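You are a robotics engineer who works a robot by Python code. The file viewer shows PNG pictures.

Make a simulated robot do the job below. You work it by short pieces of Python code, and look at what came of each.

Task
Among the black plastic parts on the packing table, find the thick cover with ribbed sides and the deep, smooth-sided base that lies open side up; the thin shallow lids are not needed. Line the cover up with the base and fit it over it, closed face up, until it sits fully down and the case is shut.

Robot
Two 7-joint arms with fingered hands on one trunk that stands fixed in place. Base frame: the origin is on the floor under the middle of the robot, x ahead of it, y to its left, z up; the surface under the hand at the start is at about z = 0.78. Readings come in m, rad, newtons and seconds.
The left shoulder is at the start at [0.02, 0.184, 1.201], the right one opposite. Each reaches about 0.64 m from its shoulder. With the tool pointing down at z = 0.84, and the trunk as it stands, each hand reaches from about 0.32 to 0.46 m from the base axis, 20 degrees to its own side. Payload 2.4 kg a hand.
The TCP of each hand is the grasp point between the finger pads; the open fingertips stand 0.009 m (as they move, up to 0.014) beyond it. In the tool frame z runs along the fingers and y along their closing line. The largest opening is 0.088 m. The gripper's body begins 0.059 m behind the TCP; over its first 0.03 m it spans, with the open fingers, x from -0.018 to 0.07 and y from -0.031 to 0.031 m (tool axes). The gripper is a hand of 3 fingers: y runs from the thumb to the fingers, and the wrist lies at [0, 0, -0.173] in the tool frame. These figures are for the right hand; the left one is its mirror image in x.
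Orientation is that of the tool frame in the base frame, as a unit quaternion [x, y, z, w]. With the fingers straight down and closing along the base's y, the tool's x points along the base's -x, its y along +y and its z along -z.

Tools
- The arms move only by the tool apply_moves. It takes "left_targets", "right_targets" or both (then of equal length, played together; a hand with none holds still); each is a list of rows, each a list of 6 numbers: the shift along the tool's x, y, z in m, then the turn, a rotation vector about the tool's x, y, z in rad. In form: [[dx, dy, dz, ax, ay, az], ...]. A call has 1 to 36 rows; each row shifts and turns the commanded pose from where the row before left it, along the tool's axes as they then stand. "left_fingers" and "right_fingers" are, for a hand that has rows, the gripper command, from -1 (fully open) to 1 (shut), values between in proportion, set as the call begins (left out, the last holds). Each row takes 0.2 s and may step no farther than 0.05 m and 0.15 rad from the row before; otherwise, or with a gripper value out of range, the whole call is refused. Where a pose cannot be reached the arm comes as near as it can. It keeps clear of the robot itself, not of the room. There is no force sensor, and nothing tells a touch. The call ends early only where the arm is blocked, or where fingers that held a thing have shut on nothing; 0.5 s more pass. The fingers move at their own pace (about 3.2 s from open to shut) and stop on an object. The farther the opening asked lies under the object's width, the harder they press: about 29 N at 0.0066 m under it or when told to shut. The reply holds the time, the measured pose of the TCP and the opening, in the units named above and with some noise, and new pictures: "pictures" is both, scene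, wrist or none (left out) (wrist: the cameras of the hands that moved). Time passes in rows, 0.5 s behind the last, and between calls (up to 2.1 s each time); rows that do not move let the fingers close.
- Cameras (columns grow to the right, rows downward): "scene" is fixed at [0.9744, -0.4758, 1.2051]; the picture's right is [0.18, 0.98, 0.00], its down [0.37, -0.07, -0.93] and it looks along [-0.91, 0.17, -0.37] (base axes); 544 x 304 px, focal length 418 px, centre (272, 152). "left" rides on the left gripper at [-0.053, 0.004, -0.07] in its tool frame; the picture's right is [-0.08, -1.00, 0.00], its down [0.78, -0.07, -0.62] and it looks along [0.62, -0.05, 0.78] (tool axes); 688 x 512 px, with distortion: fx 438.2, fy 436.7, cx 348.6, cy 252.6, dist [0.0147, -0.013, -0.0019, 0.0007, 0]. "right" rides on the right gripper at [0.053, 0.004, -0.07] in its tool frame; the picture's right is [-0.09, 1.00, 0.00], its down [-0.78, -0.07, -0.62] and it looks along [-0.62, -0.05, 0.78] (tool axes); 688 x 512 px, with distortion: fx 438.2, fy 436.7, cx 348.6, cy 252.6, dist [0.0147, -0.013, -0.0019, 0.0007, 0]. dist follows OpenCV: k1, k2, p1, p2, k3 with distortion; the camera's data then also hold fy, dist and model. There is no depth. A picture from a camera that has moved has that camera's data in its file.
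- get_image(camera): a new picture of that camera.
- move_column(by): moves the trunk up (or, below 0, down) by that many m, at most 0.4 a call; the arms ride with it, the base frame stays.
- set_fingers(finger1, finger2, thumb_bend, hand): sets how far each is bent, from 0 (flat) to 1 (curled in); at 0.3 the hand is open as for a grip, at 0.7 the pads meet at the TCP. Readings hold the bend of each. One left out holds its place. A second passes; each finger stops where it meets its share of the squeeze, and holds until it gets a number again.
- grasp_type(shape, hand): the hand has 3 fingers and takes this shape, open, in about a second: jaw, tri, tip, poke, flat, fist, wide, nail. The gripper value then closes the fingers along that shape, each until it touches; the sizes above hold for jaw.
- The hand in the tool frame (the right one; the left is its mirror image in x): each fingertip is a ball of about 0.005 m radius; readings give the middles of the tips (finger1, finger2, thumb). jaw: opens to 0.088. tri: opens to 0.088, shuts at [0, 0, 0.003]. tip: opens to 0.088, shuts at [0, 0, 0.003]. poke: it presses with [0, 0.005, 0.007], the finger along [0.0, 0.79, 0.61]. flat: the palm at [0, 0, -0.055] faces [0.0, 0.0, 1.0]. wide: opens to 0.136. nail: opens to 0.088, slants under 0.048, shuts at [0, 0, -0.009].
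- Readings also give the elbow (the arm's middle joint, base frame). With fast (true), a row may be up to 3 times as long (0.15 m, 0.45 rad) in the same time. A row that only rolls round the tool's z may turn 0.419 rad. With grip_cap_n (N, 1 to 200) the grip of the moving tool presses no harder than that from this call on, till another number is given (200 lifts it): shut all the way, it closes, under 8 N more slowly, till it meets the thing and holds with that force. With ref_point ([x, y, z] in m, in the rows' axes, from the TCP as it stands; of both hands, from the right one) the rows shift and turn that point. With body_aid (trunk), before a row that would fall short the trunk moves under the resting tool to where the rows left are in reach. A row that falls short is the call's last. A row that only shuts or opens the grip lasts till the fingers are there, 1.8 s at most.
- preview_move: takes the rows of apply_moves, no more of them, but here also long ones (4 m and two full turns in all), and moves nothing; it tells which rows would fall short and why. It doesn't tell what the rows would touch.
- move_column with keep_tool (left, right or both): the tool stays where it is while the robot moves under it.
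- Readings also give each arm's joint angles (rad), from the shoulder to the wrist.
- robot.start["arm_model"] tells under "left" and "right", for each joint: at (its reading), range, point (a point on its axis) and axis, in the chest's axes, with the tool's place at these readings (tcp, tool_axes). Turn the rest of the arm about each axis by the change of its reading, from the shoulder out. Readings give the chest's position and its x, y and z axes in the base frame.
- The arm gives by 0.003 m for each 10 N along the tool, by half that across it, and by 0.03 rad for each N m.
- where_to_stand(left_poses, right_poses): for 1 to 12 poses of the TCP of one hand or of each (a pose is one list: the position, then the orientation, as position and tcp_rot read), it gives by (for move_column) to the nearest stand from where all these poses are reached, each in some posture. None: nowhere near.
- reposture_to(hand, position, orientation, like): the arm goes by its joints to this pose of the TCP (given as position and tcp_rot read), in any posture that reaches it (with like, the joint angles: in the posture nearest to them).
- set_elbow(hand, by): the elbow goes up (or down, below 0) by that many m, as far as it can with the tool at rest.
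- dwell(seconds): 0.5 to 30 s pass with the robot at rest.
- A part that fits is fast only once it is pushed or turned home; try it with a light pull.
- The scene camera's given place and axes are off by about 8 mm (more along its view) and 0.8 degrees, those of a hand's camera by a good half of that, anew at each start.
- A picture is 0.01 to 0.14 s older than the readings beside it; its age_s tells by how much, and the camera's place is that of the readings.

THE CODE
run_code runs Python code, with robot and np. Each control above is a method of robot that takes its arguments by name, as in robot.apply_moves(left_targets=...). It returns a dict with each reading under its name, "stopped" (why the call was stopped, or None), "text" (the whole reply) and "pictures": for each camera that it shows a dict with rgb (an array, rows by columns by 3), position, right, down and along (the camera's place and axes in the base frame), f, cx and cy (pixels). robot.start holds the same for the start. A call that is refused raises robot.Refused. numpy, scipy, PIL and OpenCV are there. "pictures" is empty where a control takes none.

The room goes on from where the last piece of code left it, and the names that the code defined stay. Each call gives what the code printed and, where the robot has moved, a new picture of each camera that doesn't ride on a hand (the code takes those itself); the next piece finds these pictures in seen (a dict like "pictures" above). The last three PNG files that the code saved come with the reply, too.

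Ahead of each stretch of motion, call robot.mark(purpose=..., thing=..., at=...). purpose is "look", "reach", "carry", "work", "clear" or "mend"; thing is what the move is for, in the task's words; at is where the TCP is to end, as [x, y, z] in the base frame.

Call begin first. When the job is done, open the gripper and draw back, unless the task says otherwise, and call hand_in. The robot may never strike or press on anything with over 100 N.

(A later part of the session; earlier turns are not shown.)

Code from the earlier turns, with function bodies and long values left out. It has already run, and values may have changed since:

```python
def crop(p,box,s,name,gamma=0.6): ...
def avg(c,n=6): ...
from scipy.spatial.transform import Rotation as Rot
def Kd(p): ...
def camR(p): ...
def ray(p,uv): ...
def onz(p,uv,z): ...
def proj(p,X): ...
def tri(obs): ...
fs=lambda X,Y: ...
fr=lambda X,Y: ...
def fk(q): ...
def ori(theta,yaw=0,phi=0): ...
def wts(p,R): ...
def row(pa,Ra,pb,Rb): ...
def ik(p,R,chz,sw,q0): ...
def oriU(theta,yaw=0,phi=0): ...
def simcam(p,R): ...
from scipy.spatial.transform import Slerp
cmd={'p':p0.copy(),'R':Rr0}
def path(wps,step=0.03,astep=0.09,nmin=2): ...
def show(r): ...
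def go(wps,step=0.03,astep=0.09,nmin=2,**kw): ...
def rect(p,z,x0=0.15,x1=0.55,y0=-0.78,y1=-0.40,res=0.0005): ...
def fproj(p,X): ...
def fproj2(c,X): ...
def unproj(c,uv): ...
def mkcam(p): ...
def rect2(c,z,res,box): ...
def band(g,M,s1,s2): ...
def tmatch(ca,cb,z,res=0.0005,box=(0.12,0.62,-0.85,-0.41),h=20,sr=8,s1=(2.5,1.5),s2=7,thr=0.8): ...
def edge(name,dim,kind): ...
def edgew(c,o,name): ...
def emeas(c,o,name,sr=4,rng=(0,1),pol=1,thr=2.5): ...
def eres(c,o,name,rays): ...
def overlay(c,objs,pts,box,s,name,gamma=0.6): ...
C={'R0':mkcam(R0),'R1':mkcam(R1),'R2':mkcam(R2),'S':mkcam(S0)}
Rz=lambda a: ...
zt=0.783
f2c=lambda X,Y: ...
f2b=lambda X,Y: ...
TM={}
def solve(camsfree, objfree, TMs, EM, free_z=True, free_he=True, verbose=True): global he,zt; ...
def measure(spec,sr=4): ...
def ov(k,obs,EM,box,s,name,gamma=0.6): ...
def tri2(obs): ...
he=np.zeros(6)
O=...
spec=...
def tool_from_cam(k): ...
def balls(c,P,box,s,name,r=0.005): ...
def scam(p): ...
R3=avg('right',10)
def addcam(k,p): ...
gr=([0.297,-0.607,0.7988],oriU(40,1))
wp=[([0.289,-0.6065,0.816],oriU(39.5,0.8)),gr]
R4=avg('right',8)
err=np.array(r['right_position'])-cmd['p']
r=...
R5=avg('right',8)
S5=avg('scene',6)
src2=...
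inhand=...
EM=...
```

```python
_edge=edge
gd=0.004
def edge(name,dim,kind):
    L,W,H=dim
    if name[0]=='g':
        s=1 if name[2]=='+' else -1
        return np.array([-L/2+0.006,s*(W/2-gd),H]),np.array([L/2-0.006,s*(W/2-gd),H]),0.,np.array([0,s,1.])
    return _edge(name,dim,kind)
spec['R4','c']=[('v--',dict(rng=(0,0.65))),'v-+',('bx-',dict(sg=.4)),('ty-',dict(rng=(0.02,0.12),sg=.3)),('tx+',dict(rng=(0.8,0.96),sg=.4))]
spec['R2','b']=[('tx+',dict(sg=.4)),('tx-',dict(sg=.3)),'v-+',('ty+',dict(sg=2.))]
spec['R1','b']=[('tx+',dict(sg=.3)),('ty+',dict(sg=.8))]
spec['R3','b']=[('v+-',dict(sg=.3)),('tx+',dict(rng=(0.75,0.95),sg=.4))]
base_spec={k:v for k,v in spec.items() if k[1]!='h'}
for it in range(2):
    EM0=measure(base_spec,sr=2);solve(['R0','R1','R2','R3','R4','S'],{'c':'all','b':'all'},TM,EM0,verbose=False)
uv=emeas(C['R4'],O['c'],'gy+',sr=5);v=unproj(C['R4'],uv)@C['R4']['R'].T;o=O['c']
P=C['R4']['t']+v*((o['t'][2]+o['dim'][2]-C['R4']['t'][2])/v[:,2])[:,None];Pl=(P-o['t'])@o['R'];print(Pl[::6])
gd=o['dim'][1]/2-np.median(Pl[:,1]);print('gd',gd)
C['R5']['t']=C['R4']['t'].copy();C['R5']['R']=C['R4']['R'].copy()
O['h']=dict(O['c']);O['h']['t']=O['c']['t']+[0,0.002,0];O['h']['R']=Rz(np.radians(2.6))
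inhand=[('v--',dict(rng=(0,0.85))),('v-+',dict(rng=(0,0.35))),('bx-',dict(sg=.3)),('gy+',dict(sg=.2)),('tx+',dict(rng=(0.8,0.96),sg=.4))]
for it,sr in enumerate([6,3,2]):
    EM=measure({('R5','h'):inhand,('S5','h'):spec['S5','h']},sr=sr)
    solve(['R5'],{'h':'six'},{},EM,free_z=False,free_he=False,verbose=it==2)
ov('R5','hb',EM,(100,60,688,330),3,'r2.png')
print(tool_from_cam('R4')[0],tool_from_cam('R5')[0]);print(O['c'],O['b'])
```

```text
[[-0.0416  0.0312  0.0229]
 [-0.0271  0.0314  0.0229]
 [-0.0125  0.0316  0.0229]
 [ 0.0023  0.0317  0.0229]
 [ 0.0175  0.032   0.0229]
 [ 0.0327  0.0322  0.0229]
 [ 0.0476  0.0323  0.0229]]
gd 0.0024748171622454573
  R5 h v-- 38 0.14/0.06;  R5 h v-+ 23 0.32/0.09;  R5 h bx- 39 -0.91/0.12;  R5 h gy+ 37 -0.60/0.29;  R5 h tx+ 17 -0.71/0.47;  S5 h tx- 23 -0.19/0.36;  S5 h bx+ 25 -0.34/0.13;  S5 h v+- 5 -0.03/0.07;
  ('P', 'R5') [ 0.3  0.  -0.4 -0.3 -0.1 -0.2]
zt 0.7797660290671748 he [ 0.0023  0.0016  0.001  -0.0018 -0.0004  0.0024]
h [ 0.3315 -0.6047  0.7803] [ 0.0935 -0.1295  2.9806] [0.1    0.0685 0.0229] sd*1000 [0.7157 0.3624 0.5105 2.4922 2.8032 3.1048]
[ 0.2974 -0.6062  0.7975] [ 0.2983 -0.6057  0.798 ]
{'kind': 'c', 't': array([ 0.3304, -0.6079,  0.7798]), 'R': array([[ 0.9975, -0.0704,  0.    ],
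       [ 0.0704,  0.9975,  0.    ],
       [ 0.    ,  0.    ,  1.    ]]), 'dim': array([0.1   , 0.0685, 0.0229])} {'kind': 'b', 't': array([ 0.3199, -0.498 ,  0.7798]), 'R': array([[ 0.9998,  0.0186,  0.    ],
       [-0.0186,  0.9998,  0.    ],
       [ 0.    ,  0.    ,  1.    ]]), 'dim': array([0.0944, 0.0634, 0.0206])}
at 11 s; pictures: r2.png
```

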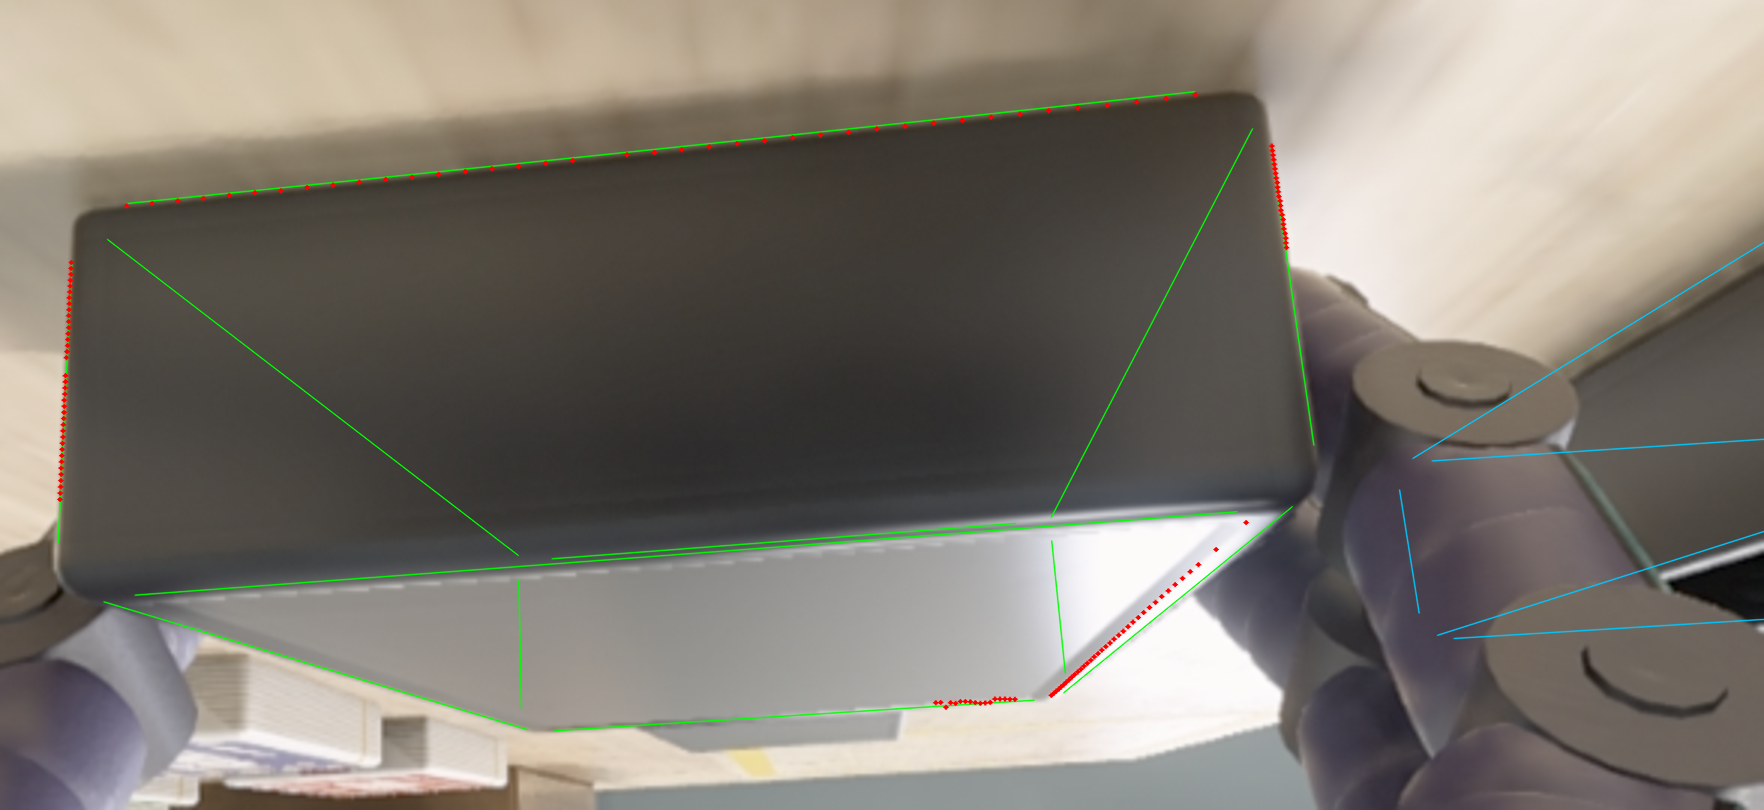

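```python
inhand=[('v--',dict(rng=(0,0.85))),('v-+',dict(rng=(0,0.35))),('bx-',dict(sg=.3))]
for it in range(2):
    EM=measure({('R5','h'):inhand,('S5','h'):spec['S5','h']},sr=2)
    solve(['R5'],{'h':'six'},{},EM,free_z=False,free_he=False,verbose=it==1)
def target_for(k,ob,dz,dxy=(0,0)):
    p,R=tool_from_cam(k);h=O[ob];b=O['b']
    dR=b['R']@h['R'].T;tt=b['t']+[dxy[0],dxy[1],dz]
    pn=tt+dR@(p-h['t'])
    return cmd['p']+(pn-p),Rot.from_matrix(dR)*cmd['R']
ph,Rh=target_for('R5','h',0.0206+0.006);print(ph,np.degrees((Rh*cmd['R'].inv()).as_rotvec()))
g0=cmd['p'].copy();Rg=cmd['R'];sl=Slerp([0,1],Rot.concatenate([Rg,Rh]))
wp=[(g0+[-0.001,0.003,0.016],sl(0.03)),(g0+[-0.003,0.022,0.035],sl(0.3)),(ph+[0.002,-0.02,0.010],sl(0.9)),(ph,Rh)]
print(robot.preview_move(right_targets=path(wp,step=0.014))['text'])
robot.mark(purpose='carry',thing='thick cover with ribbed sides',at=list(ph))
r=go(wp,step=0.014)
R6=avg('right',10);S6=avg('scene',10)
crop(R6,(0,0,688,512),2,'r1.png',0.6);crop(S6,(140,160,250,270),9,'s.png')
```

```text
R5 h v-- 40 0.00/0.07;  R5 h v-+ 23 -0.01/0.08;  R5 h bx- 40 -0.00/0.09;  S5 h tx- 15 -0.06/0.16;  S5 h bx+ 24 -0.09/0.12;  S5 h v+- 5 -0.07/0.07;
  ('P', 'R5') [ 1.  -0.1 -0.3 -0.   0.3 -0.1]
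zt 0.7797660290671748 he [ 0.0023  0.0016  0.001  -0.0018 -0.0004  0.0024]
h [ 0.3316 -0.6044  0.7806] [-0.1312 -0.5045  2.4652] [0.1    0.0685 0.0229] sd*1000 [0.7316 0.4078 0.5247 3.3352 5.9202 5.5651]
[ 0.2855 -0.4986  0.8249] [ 0.1251  0.5061 -3.5328]
every row is in reach
right fingertips at the last pose, as now bent (base frame): [[0.284, -0.46, 0.816], [0.296, -0.459, 0.826], [0.286, -0.535, 0.821]]
t 13.7 stopped None pos [0.2864, -0.4973, 0.8231] cmd [ 0.2855 -0.4986  0.8249] roterr deg [ 0.09  0.23 -0.07]
 gap 0.0651 bend [0.41, 0.41, 0.41] tips [[0.0081, 0.0369, 0.0037], [-0.0087, 0.0381, 0.0046], [-0.0004, -0.0375, 0.0032]] q [2.405, 0.567, -1.018, 1.681, -1.627, 0.911, -0.592] elbow [0.156, -0.3318, 1.1096] chest [-0.0005, 0.001, 0.9782]
at 14 s; pictures: scene, r1.png, s.png
```

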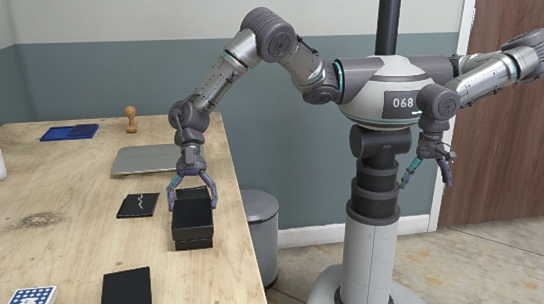

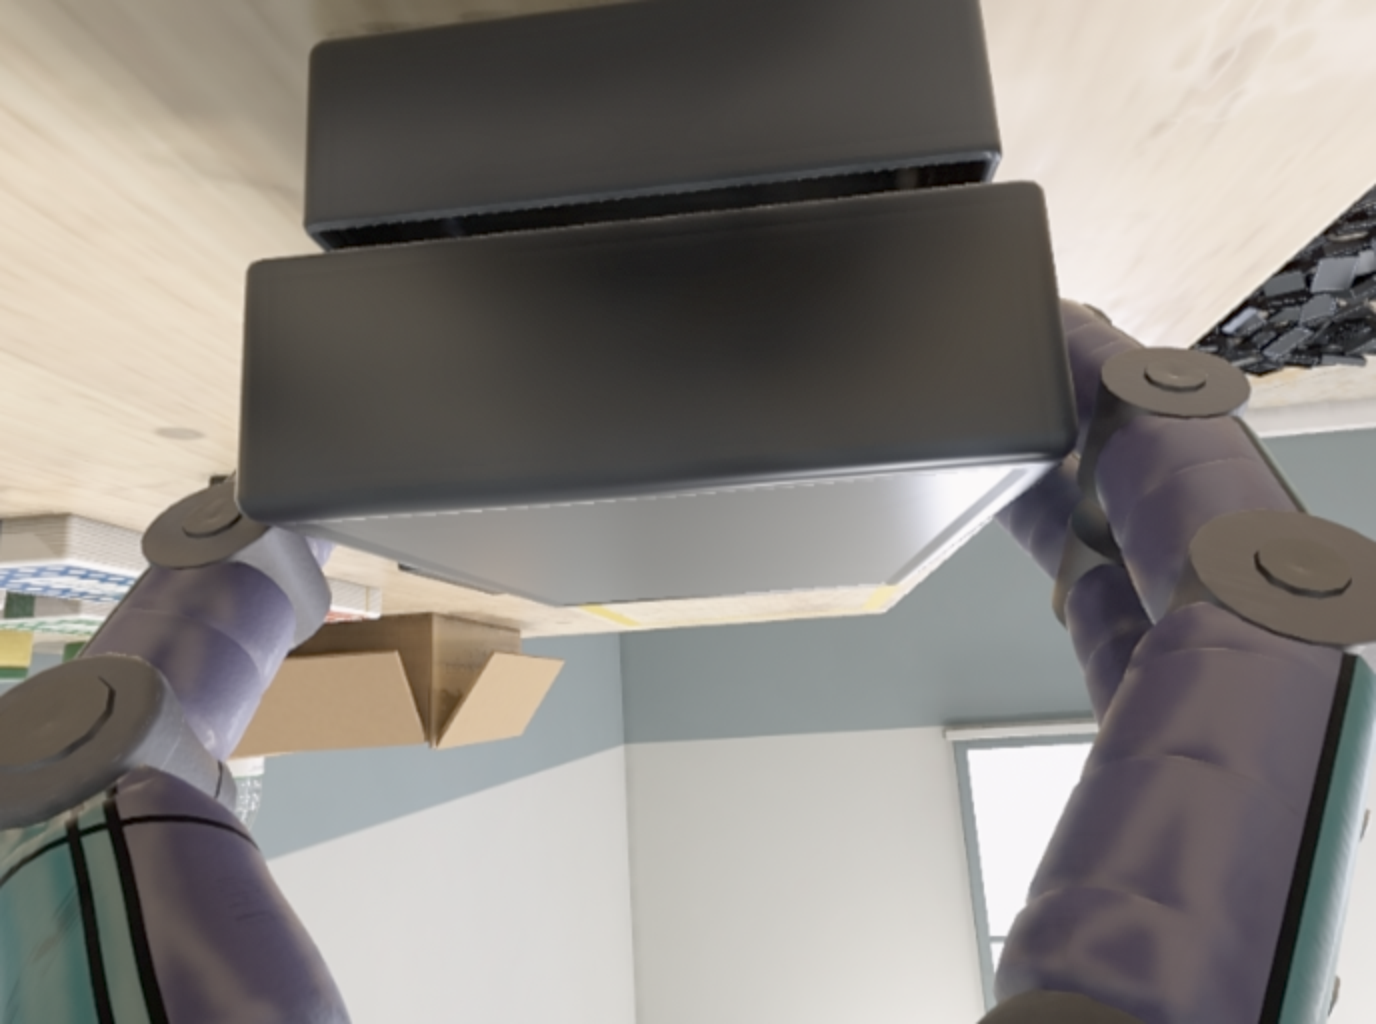

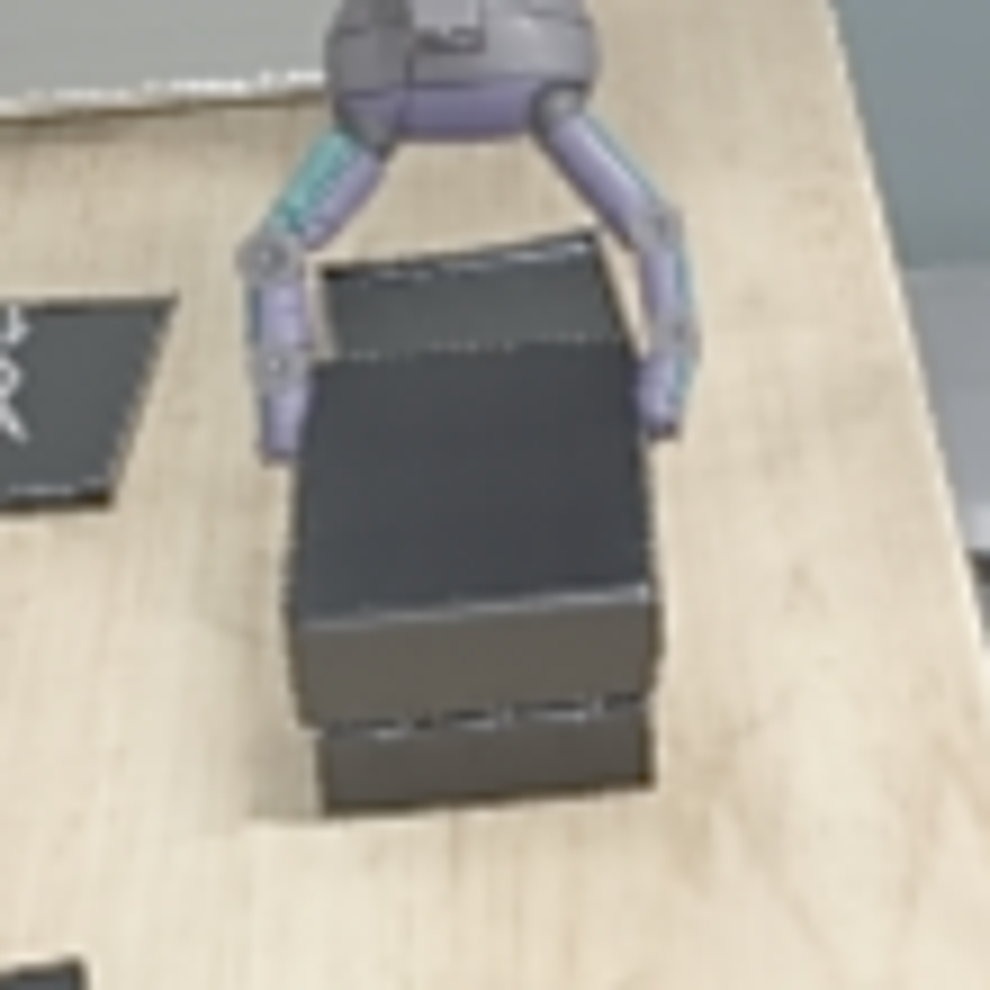

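```python
def carry_obj(kfrom,kto,ofrom,oto):
    a,b=C[kfrom],C[kto];o=dict(O[ofrom]);M=b['R']@a['R'].T
    o['t']=b['t']+M@(o['t']-a['t']);o['R']=M@o['R'];O[oto]=o
addcam('R6',R6);C['S6']=scam(S6);carry_obj('R5','R6','h','h6')
sb={('R6','b'):['v--',('v-+',dict(rng=(0.15,1))),('tx-',dict(sg=1.))]}
for sr in [9,4]:
    EM=measure(sb,sr=sr);solve(['R6'],{},{},EM,free_z=False,free_he=False,verbose=False)
carry_obj('R5','R6','h','h6')
sh6={('R6','h6'):[('v--',dict(rng=(0,0.85))),('v-+',dict(rng=(0,0.35))),('bx-',dict(sg=1.,pol=-1,rng=(0.1,0.95))),('tx+',dict(rng=(0.1,0.85),sg=.4))],
     ('S6','h6'):['v+-',('v++',dict(sg=.7))]}
for a in ['R0','R1','R2','R3']:
    m=tmatch(C[a],C['R6'],zt,sr=6,s1=(4,1.5),s2=8)
    if m is not None: TM[a,'R6']=m
for it in range(2):
    EM=measure({**base_spec,**sb,**sh6},sr=2)
    solve(['R0','R1','R2','R3','R4','R6','S'],{'c':'all','b':'all','h6':'six'},TM,EM,verbose=it==1);O['h6']['dim']=O['c']['dim']
ov('R6',['h6','b'],EM,(100,0,560,330),4,'r2.png');ov('S6',['h6','b'],EM,(160,190,225,258),16,'s.png')
```

```text
R0 R1 509 0.22;  R0 R2 85 0.52;  R1 R2 18 0.65;  R0 S 331 0.38;  R1 S 395 0.40;  R2 S 69 0.76;  R0 R3 121 0.49;  R1 R3 113 0.55;  R2 R3 105 0.76;  R0 R6 6 0.54;  R1 R6 5 0.35;  R2 R6 1 0.43;  R3 R6 1 0.44;  R0 c tx+ 29 -0.05/0.08;  R0 c v-- 7 -0.18/0.10;  R0 c bx- 34 -0.11/0.09;  R1 c tx+ 40 0.06/0.10;  R1 c v-- 3 -0.24/0.11;  R2 c tx+ 5 -0.10/0.06;  R2 c v-- 19 0.10/0.07;  R2 c bx- 40 0.00/0.10;  R2 c ty- 5 -0.08/0.05;  R2 c v-+ 16 -0.74/0.10;  S c tx- 19 -0.11/0.16;  S c bx+ 24 -0.33/0.10;  S c v+- 5 -0.22/0.07;  R0 b tx+ 31 -0.12/0.12;  R0 b ty+ 35 -0.77/0.15;  R0 b ty- 36 -1.12/0.23;  R0 b v-- 5 -0.22/0.05;  R0 b v-+ 5 -0.07/0.05;  R1 b tx+ 39 -0.26/0.12;  R1 b ty+ 32 -0.88/0.11;  R2 b tx+ 40 -0.03/0.11;  R2 b tx- 40 -0.01/0.10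;  R2 b v-+ 16 -0.03/0.05;  R2 b ty+ 38 -1.12/0.11;  S b bx+ 21 -0.34/0.12;  S b v+- 5 -0.13/0.08;  S b v++ 5 -0.02/0.13;  S b ty+ 16 -0.48/0.10;  S b ty- 17 -0.49/0.15;  R3 c v-- 40 0.12/0.10;  R3 c v-+ 35 0.05/0.34;  R3 c bx- 40 -0.22/0.06;  R3 c ty- 5 -0.06/0.03;  R3 c tx+ 9 0.24/0.05;  R3 b v+- 23 0.44/0.12;  R3 b tx+ 15 0.07/0.07;  R4 c v-- 38 0.01/0.08;  R4 c v-+ 40 0.01/0.13;  R4 c bx- 40 -0.14/0.08;  R4 c ty- 10 0.01/0.09;  R4 c tx+ 17 -0.29/0.33;  R6 b v-- 40 0.01/0.05;  R6 b v-+ 38 0.08/0.10;  R6 b tx- 40 0.75/0.12;  R6 h6 v-- 40 -0.00/0.06;  R6 h6 v-+ 23 -0.02/0.11;  R6 h6 bx- 40 0.33/0.15;  R6 h6 tx+ 36 0.09/0.49;  S6 h6 v+- 5 -0.18/0.15;  S6 h6 v++ 5 0.39/0.41;
  ('P', 'R0') [-0.  -1.   0.  -0.2 -0.8  0.5]
  ('P', 'R1') [-1.1  0.7 -0.1  0.8  0.2  0.2]
  ('P', 'R2') [ 1.1  0.6  0.6 -0.3  0.1 -0.3]
  ('P', 'R3') [ 0.7  0.6 -0.2  0.5 -0.4 -0.5]
  ('P', 'R4') [-0.2 -0.3 -1.5 -0.7  0.  -0.5]
  ('P', 'R6') [-0.4 -0.5  1.1 -0.2  0.8  0.9]
  ('P', 'S') [ 0.1  0.  -0.9 -0.7  0.   0.3]
  ('P', 'he') [ 0.   0.1  0.  -0.4 -0.1  0.6]
zt 0.7797719182242084 he [ 0.0023  0.0014  0.001  -0.002  -0.0004  0.003 ]
c [ 0.3301 -0.6079  0.7798] [0.     0.     4.0127] [0.1    0.0685 0.0229] sd*1000 [0.7913 0.8879 2.4341 0.2886 0.1762 0.0864]
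b [ 0.3196 -0.4979  0.7798] [ 0.      0.     -1.1057] [0.0943 0.0635 0.0206] sd*1000 [0.7826 0.8703 2.4291 0.3333 0.209  0.1608]
h6 [ 0.3191 -0.4985  0.8049] [ 0.2022  0.8742 -0.8305] [0.1    0.0685 0.0229] sd*1000 [0.7573 0.8772 0.8053 2.3515 2.8182 4.3328]
at 14 s; pictures: r2.png, s.png
```

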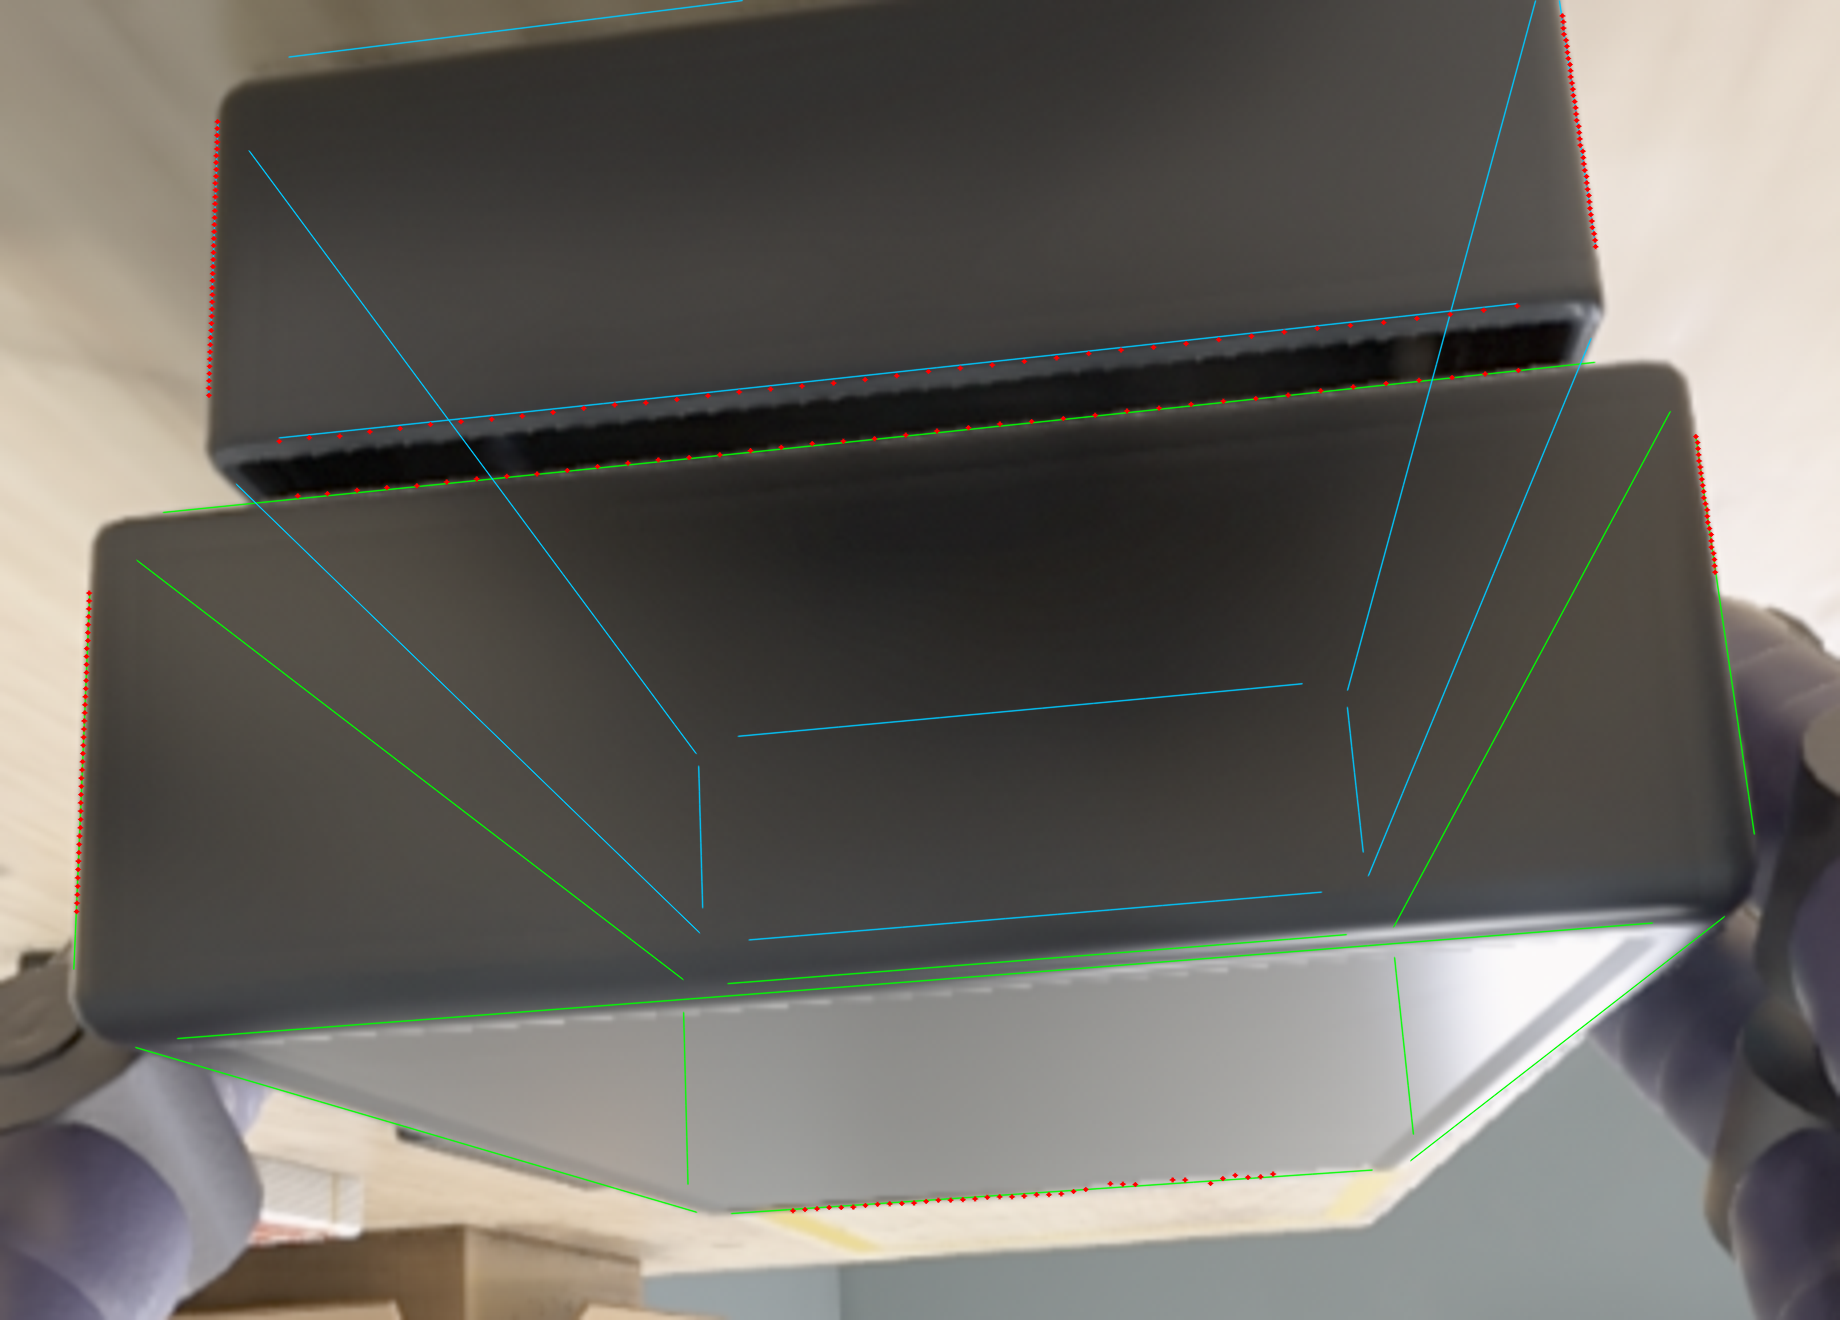

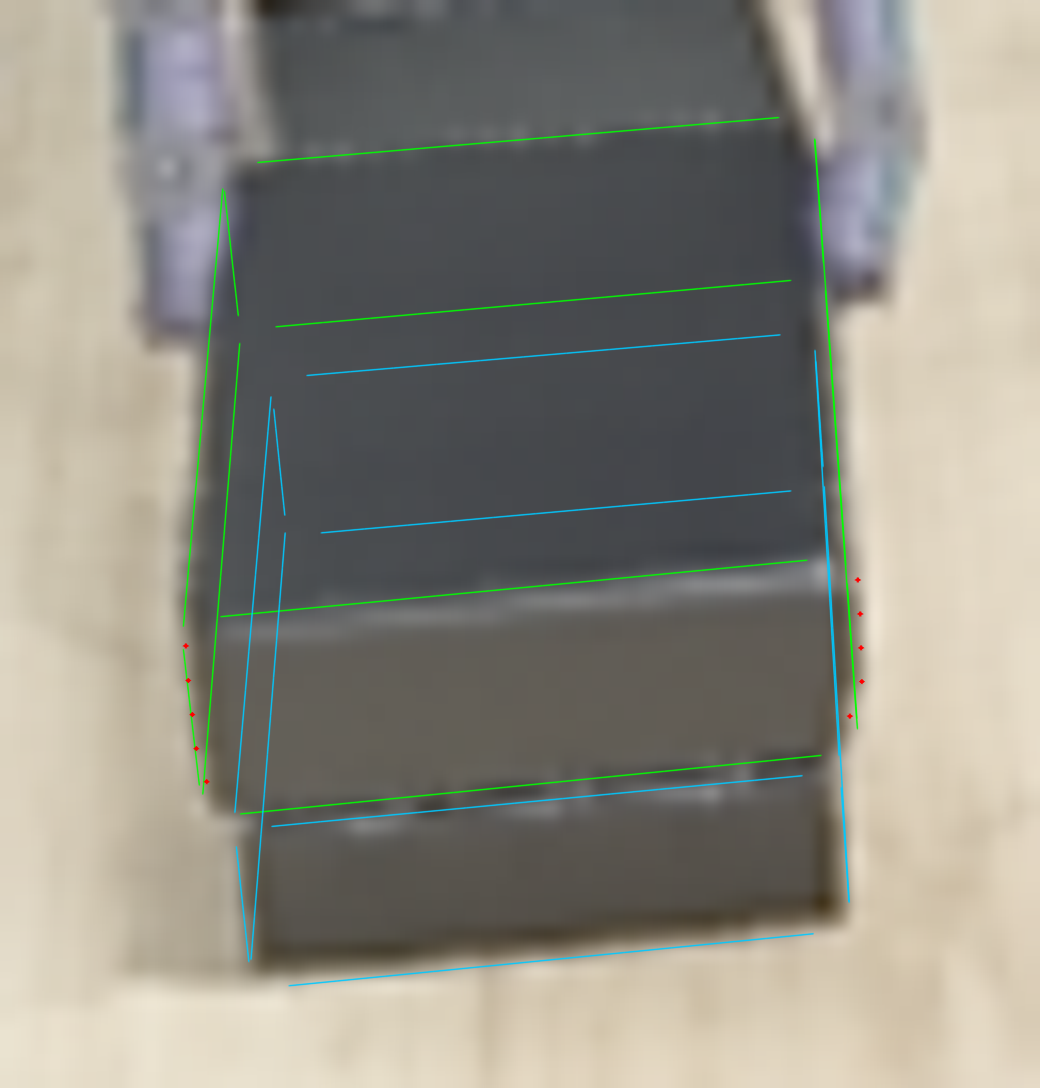

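```python
ph,Rh=target_for('R6','h6',0.0206+0.0012,dxy=(0.0003,0));print(ph-cmd['p'],np.degrees((Rh*cmd['R'].inv()).as_rotvec()))
robot.mark(purpose='carry',thing='thick cover with ribbed sides',at=list(ph-[0,0,0.0218]))
r=go([(ph,Rh)],step=0.003)
R7=avg('right',10);S7=avg('scene',10)
def refit(k,kprev,p,s,brange=(0,1),rim=True):
    n=k[1:];addcam(k,p);C['S'+n]=scam(s)
    sb={(k,'b'):[('v--',dict(rng=brange)),('v-+',dict(rng=(max(brange[0],0.1),brange[1])))]+([('tx-',dict(sg=1.))] if rim else [])}
    for sr in [9,4]:
        EM=measure(sb,sr=sr);EM.pop((k,'b','tx-'),None);solve([k],{},{},EM,free_z=False,free_he=False,verbose=False)
    carry_obj(kprev,k,'h'+kprev[1:],'h'+n)
    sh={(k,'h'+n):sh6['R6','h6'],('S'+n,'h'+n):sh6['S6','h6']}
    T={}
    for a in ['R1','R2','R6']:
        m=tmatch(C[a],C[k],zt,sr=6,s1=(4,1.5),s2=8,h=14)
        if m is not None:T[a,k]=m
    for it in range(2):
        EM=measure({**sb,**sh},sr=2);solve([k],{'h'+n:'six'},T,EM,free_z=False,free_he=False,verbose=it==1)
    h,b=O['h'+n],O['b'];print('rel mm',(h['t']-b['t'])*1000,Rot.from_matrix(b['R'].T@h['R']).as_euler('xyz',degrees=True))
    ov(k,['h'+n,'b'],EM,(100,0,560,330),4,'r2.png');ov('S'+n,['h'+n,'b'],EM,(160,190,225,258),16,'s.png')
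refit('R7','R6',R7,S7,rim=False)
```

```text
[ 0.0006  0.0008 -0.0038] [-0.2169 -0.8706 -0.2736]
t 14.6 stopped None pos [0.2871, -0.4962, 0.8197] cmd [ 0.2861 -0.4978  0.8211] roterr deg [ 0.04 -0.02 -0.13]
 gap 0.0651 bend [0.41, 0.41, 0.41] tips [[0.0081, 0.0369, 0.0037], [-0.0087, 0.0381, 0.0046], [-0.0004, -0.0375, 0.0032]] q [2.409, 0.583, -1.005, 1.693, -1.593, 0.899, -0.634] elbow [0.1539, -0.3315, 1.109] chest [-0.0006, 0.001, 0.9782]
  R1 R7 18 0.88;  R2 R7 11 0.82;  R6 R7 123 0.57;  R7 b v-- 40 0.11/0.09;  R7 b v-+ 40 -0.21/0.10;  R7 h7 v-- 40 0.00/0.08;  R7 h7 v-+ 23 -0.02/0.11;  R7 h7 bx- 40 0.31/0.18;  R7 h7 tx+ 40 0.09/0.66;  S7 h7 v+- 5 -0.20/0.17;  S7 h7 v++ 5 0.46/0.45;
  ('P', 'R7') [-0.4  1.6 -1.1  1.7 -0.4  0.6]
zt 0.7797719182242084 he [ 0.0023  0.0014  0.001  -0.002  -0.0004  0.003 ]
h7 [ 0.3194 -0.4985  0.8019] [ 0.0985  0.0412 -1.1588] [0.1    0.0685 0.0229] sd*1000 [0.0804 0.139  0.1293 2.2563 2.5186 3.7486]
rel mm [-0.2343 -0.5846 22.1569] [ 0.0985  0.0412 -0.0531]
at 15 s; pictures: scene, r2.png, s.png
```

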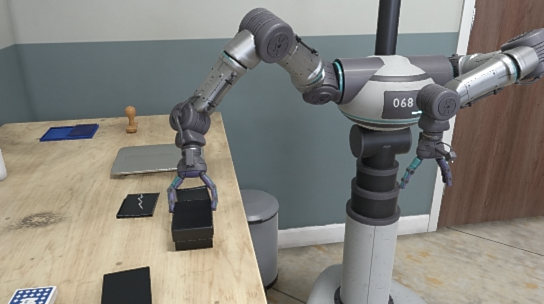

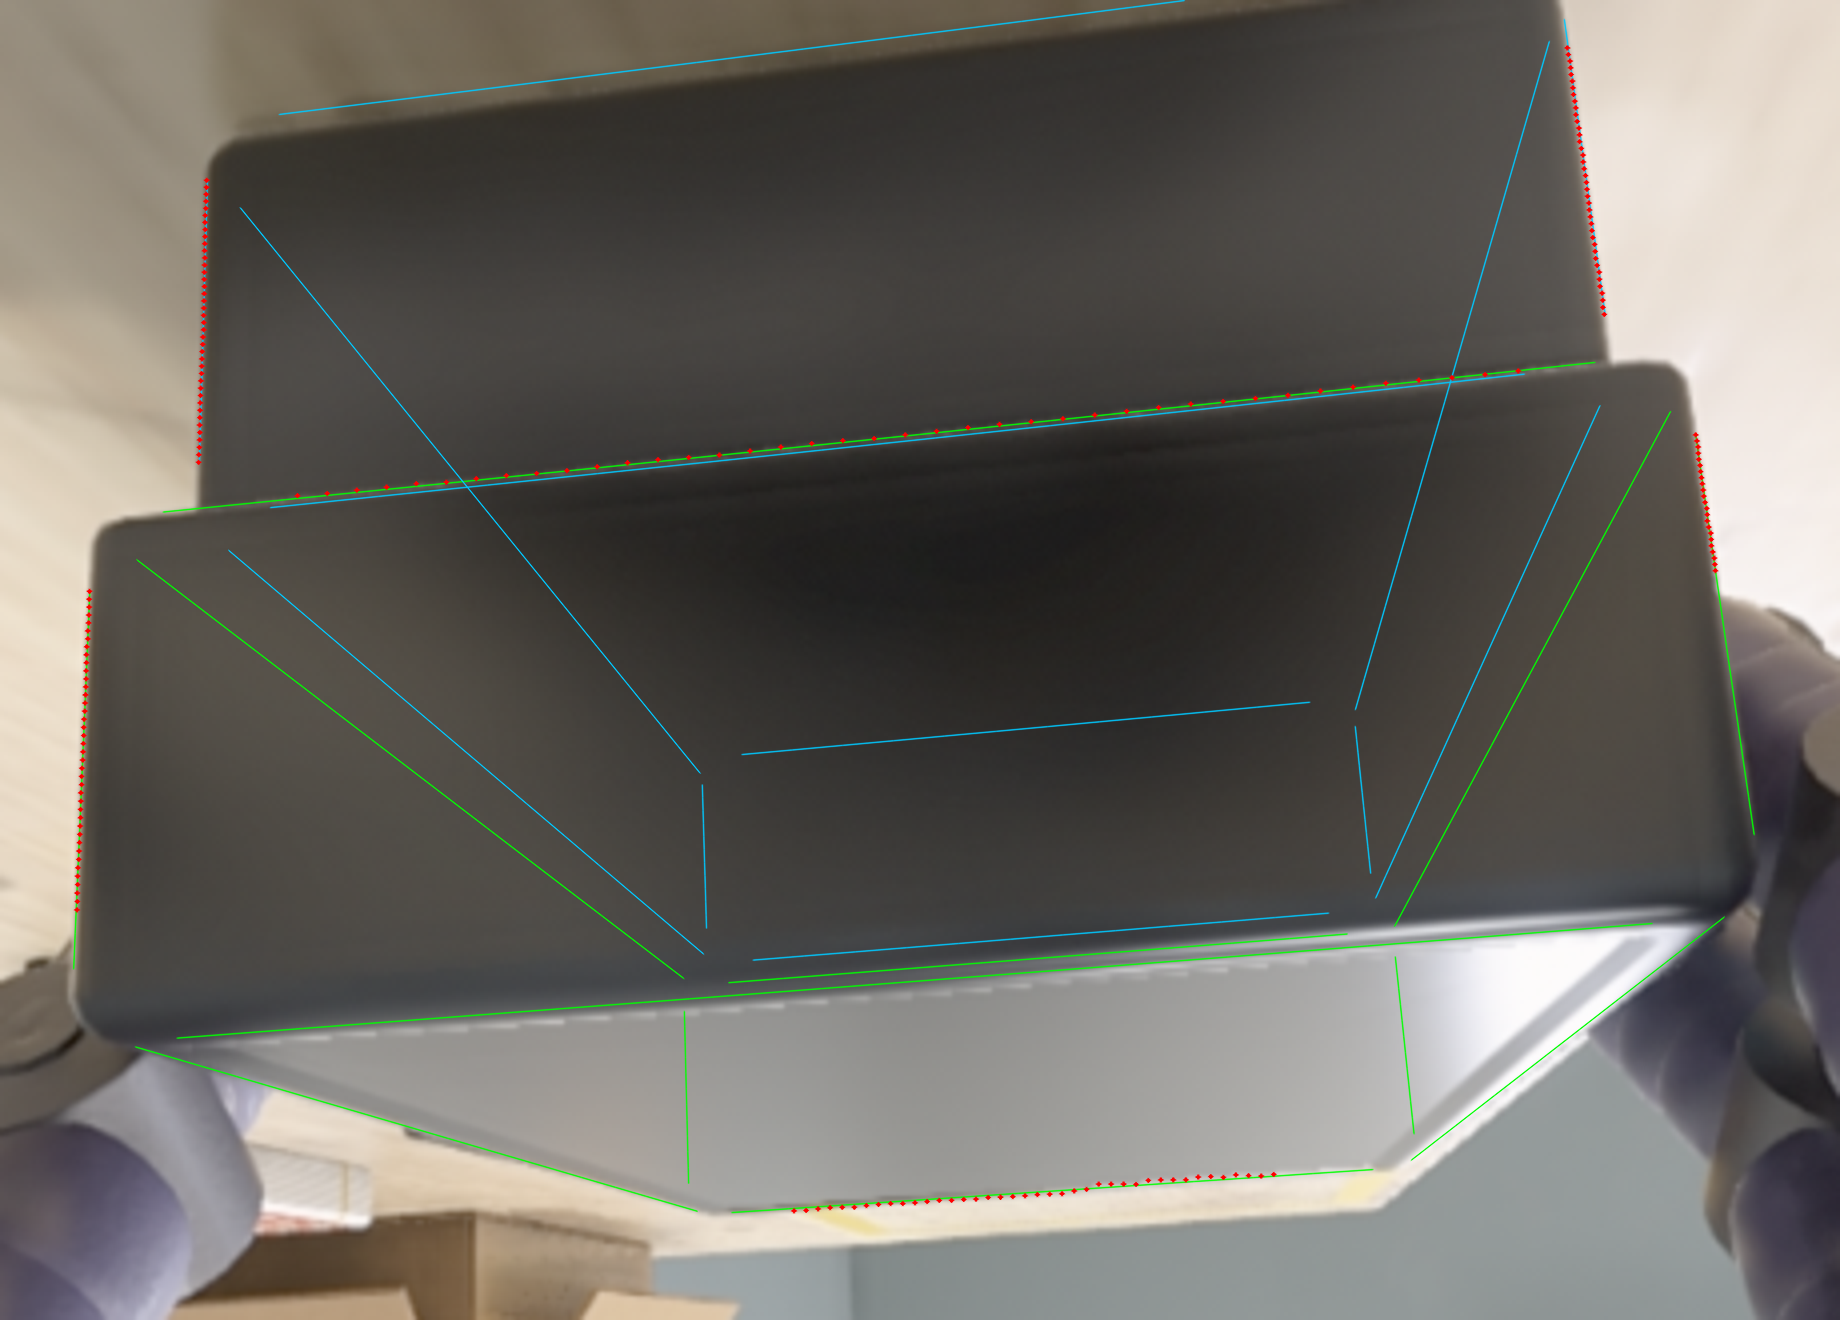

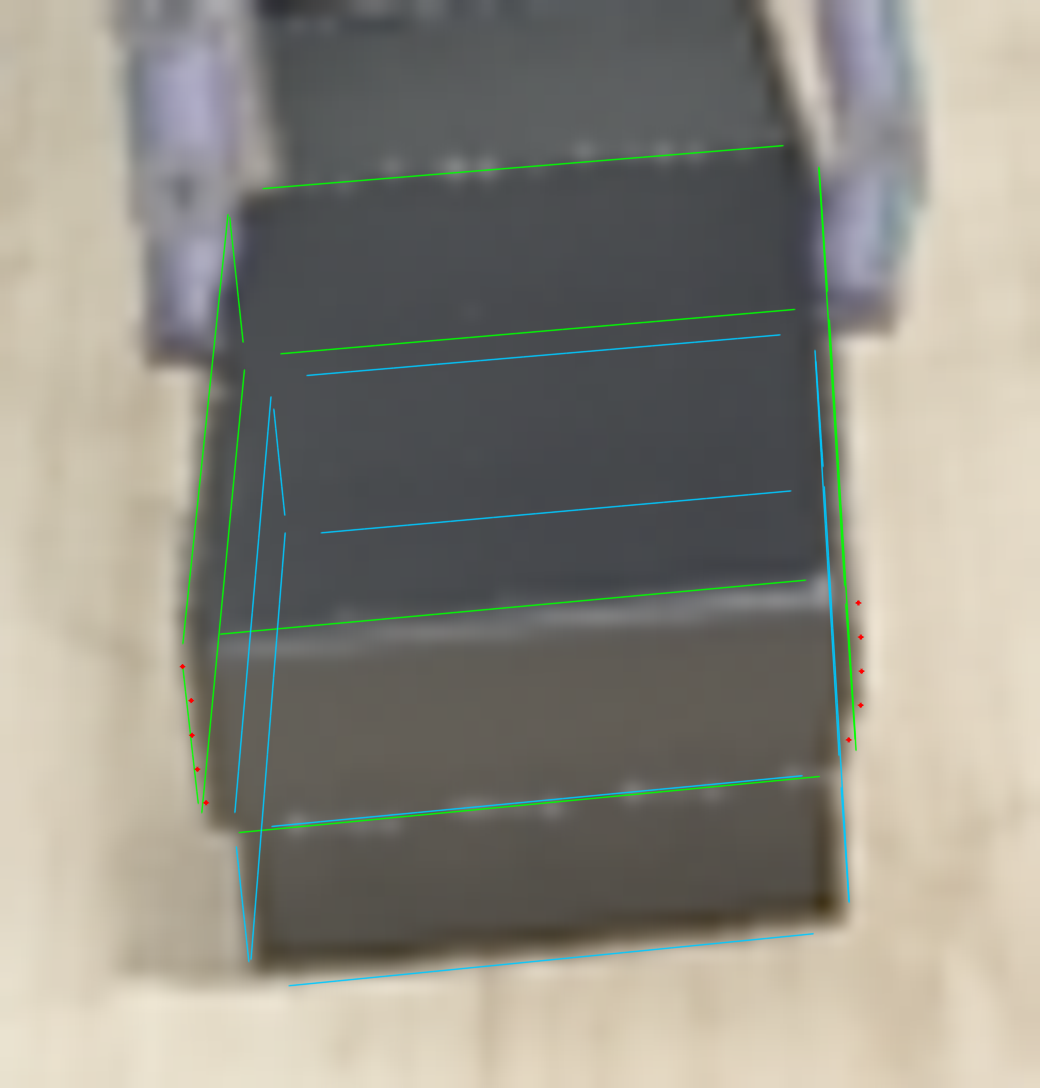

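```python
ph,Rh=target_for('R7','h7',0.0206+0.0008,dxy=(0.0003,0));print(ph-cmd['p'])
robot.mark(purpose='work',thing='thick cover with ribbed sides',at=list(ph-[0,0,0.0214]))
pe=ph-[0,0,0.007]
rows=[row(cmd['p'],cmd['R'],ph,Rh)]+[row(ph,Rh,ph-[0,0,d],Rh) for d in [0.001,0.0015,0.002,0.0025]]
r=robot.apply_moves(right_targets=rows);cmd['p']=pe;cmd['R']=Rh;show(r)
R8=avg('right',10);S8=avg('scene',10)
refit('R8','R7',R8,S8,brange=(0,0.55),rim=False)
```

```text
[ 0.0005  0.0006 -0.0008]
t 15.8 stopped None pos [0.2882, -0.497, 0.8117] cmd [ 0.2866 -0.4972  0.8133] roterr deg [ 0.21  0.02 -0.04]
 gap 0.0651 bend [0.41, 0.41, 0.41] tips [[0.0081, 0.0369, 0.0037], [-0.0087, 0.0381, 0.0046], [-0.0004, -0.0375, 0.0032]] q [2.395, 0.6, -0.986, 1.689, -1.578, 0.89, -0.656] elbow [0.159, -0.3395, 1.1039] chest [-0.0005, 0.001, 0.9782]
  R1 R8 5 1.69;  R2 R8 2 2.17;  R6 R8 90 0.51;  R8 b v-- 26 -0.17/0.07;  R8 b v-+ 23 0.01/0.11;  R8 h8 v-- 40 0.00/0.06;  R8 h8 v-+ 23 -0.01/0.10;  R8 h8 bx- 40 0.07/0.19;  R8 h8 tx+ 40 0.00/0.69;  S8 h8 v+- 5 -0.13/0.10;  S8 h8 v++ 5 0.41/0.40;
  ('P', 'R8') [-0.4 -0.3 -0.6 -0.8 -0.8  1.1]
zt 0.7797719182242084 he [ 0.0023  0.0014  0.001  -0.002  -0.0004  0.003 ]
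h8 [ 0.3204 -0.4976  0.7947] [ 0.1592 -0.256  -0.9526] [0.1    0.0685 0.0229] sd*1000 [0.0842 0.1388 0.131  2.308  2.5504 3.7487]
rel mm [ 0.7427  0.382  14.8848] [ 0.1592 -0.256   0.1531]
at 16 s; pictures: scene, r2.png, s.png
```

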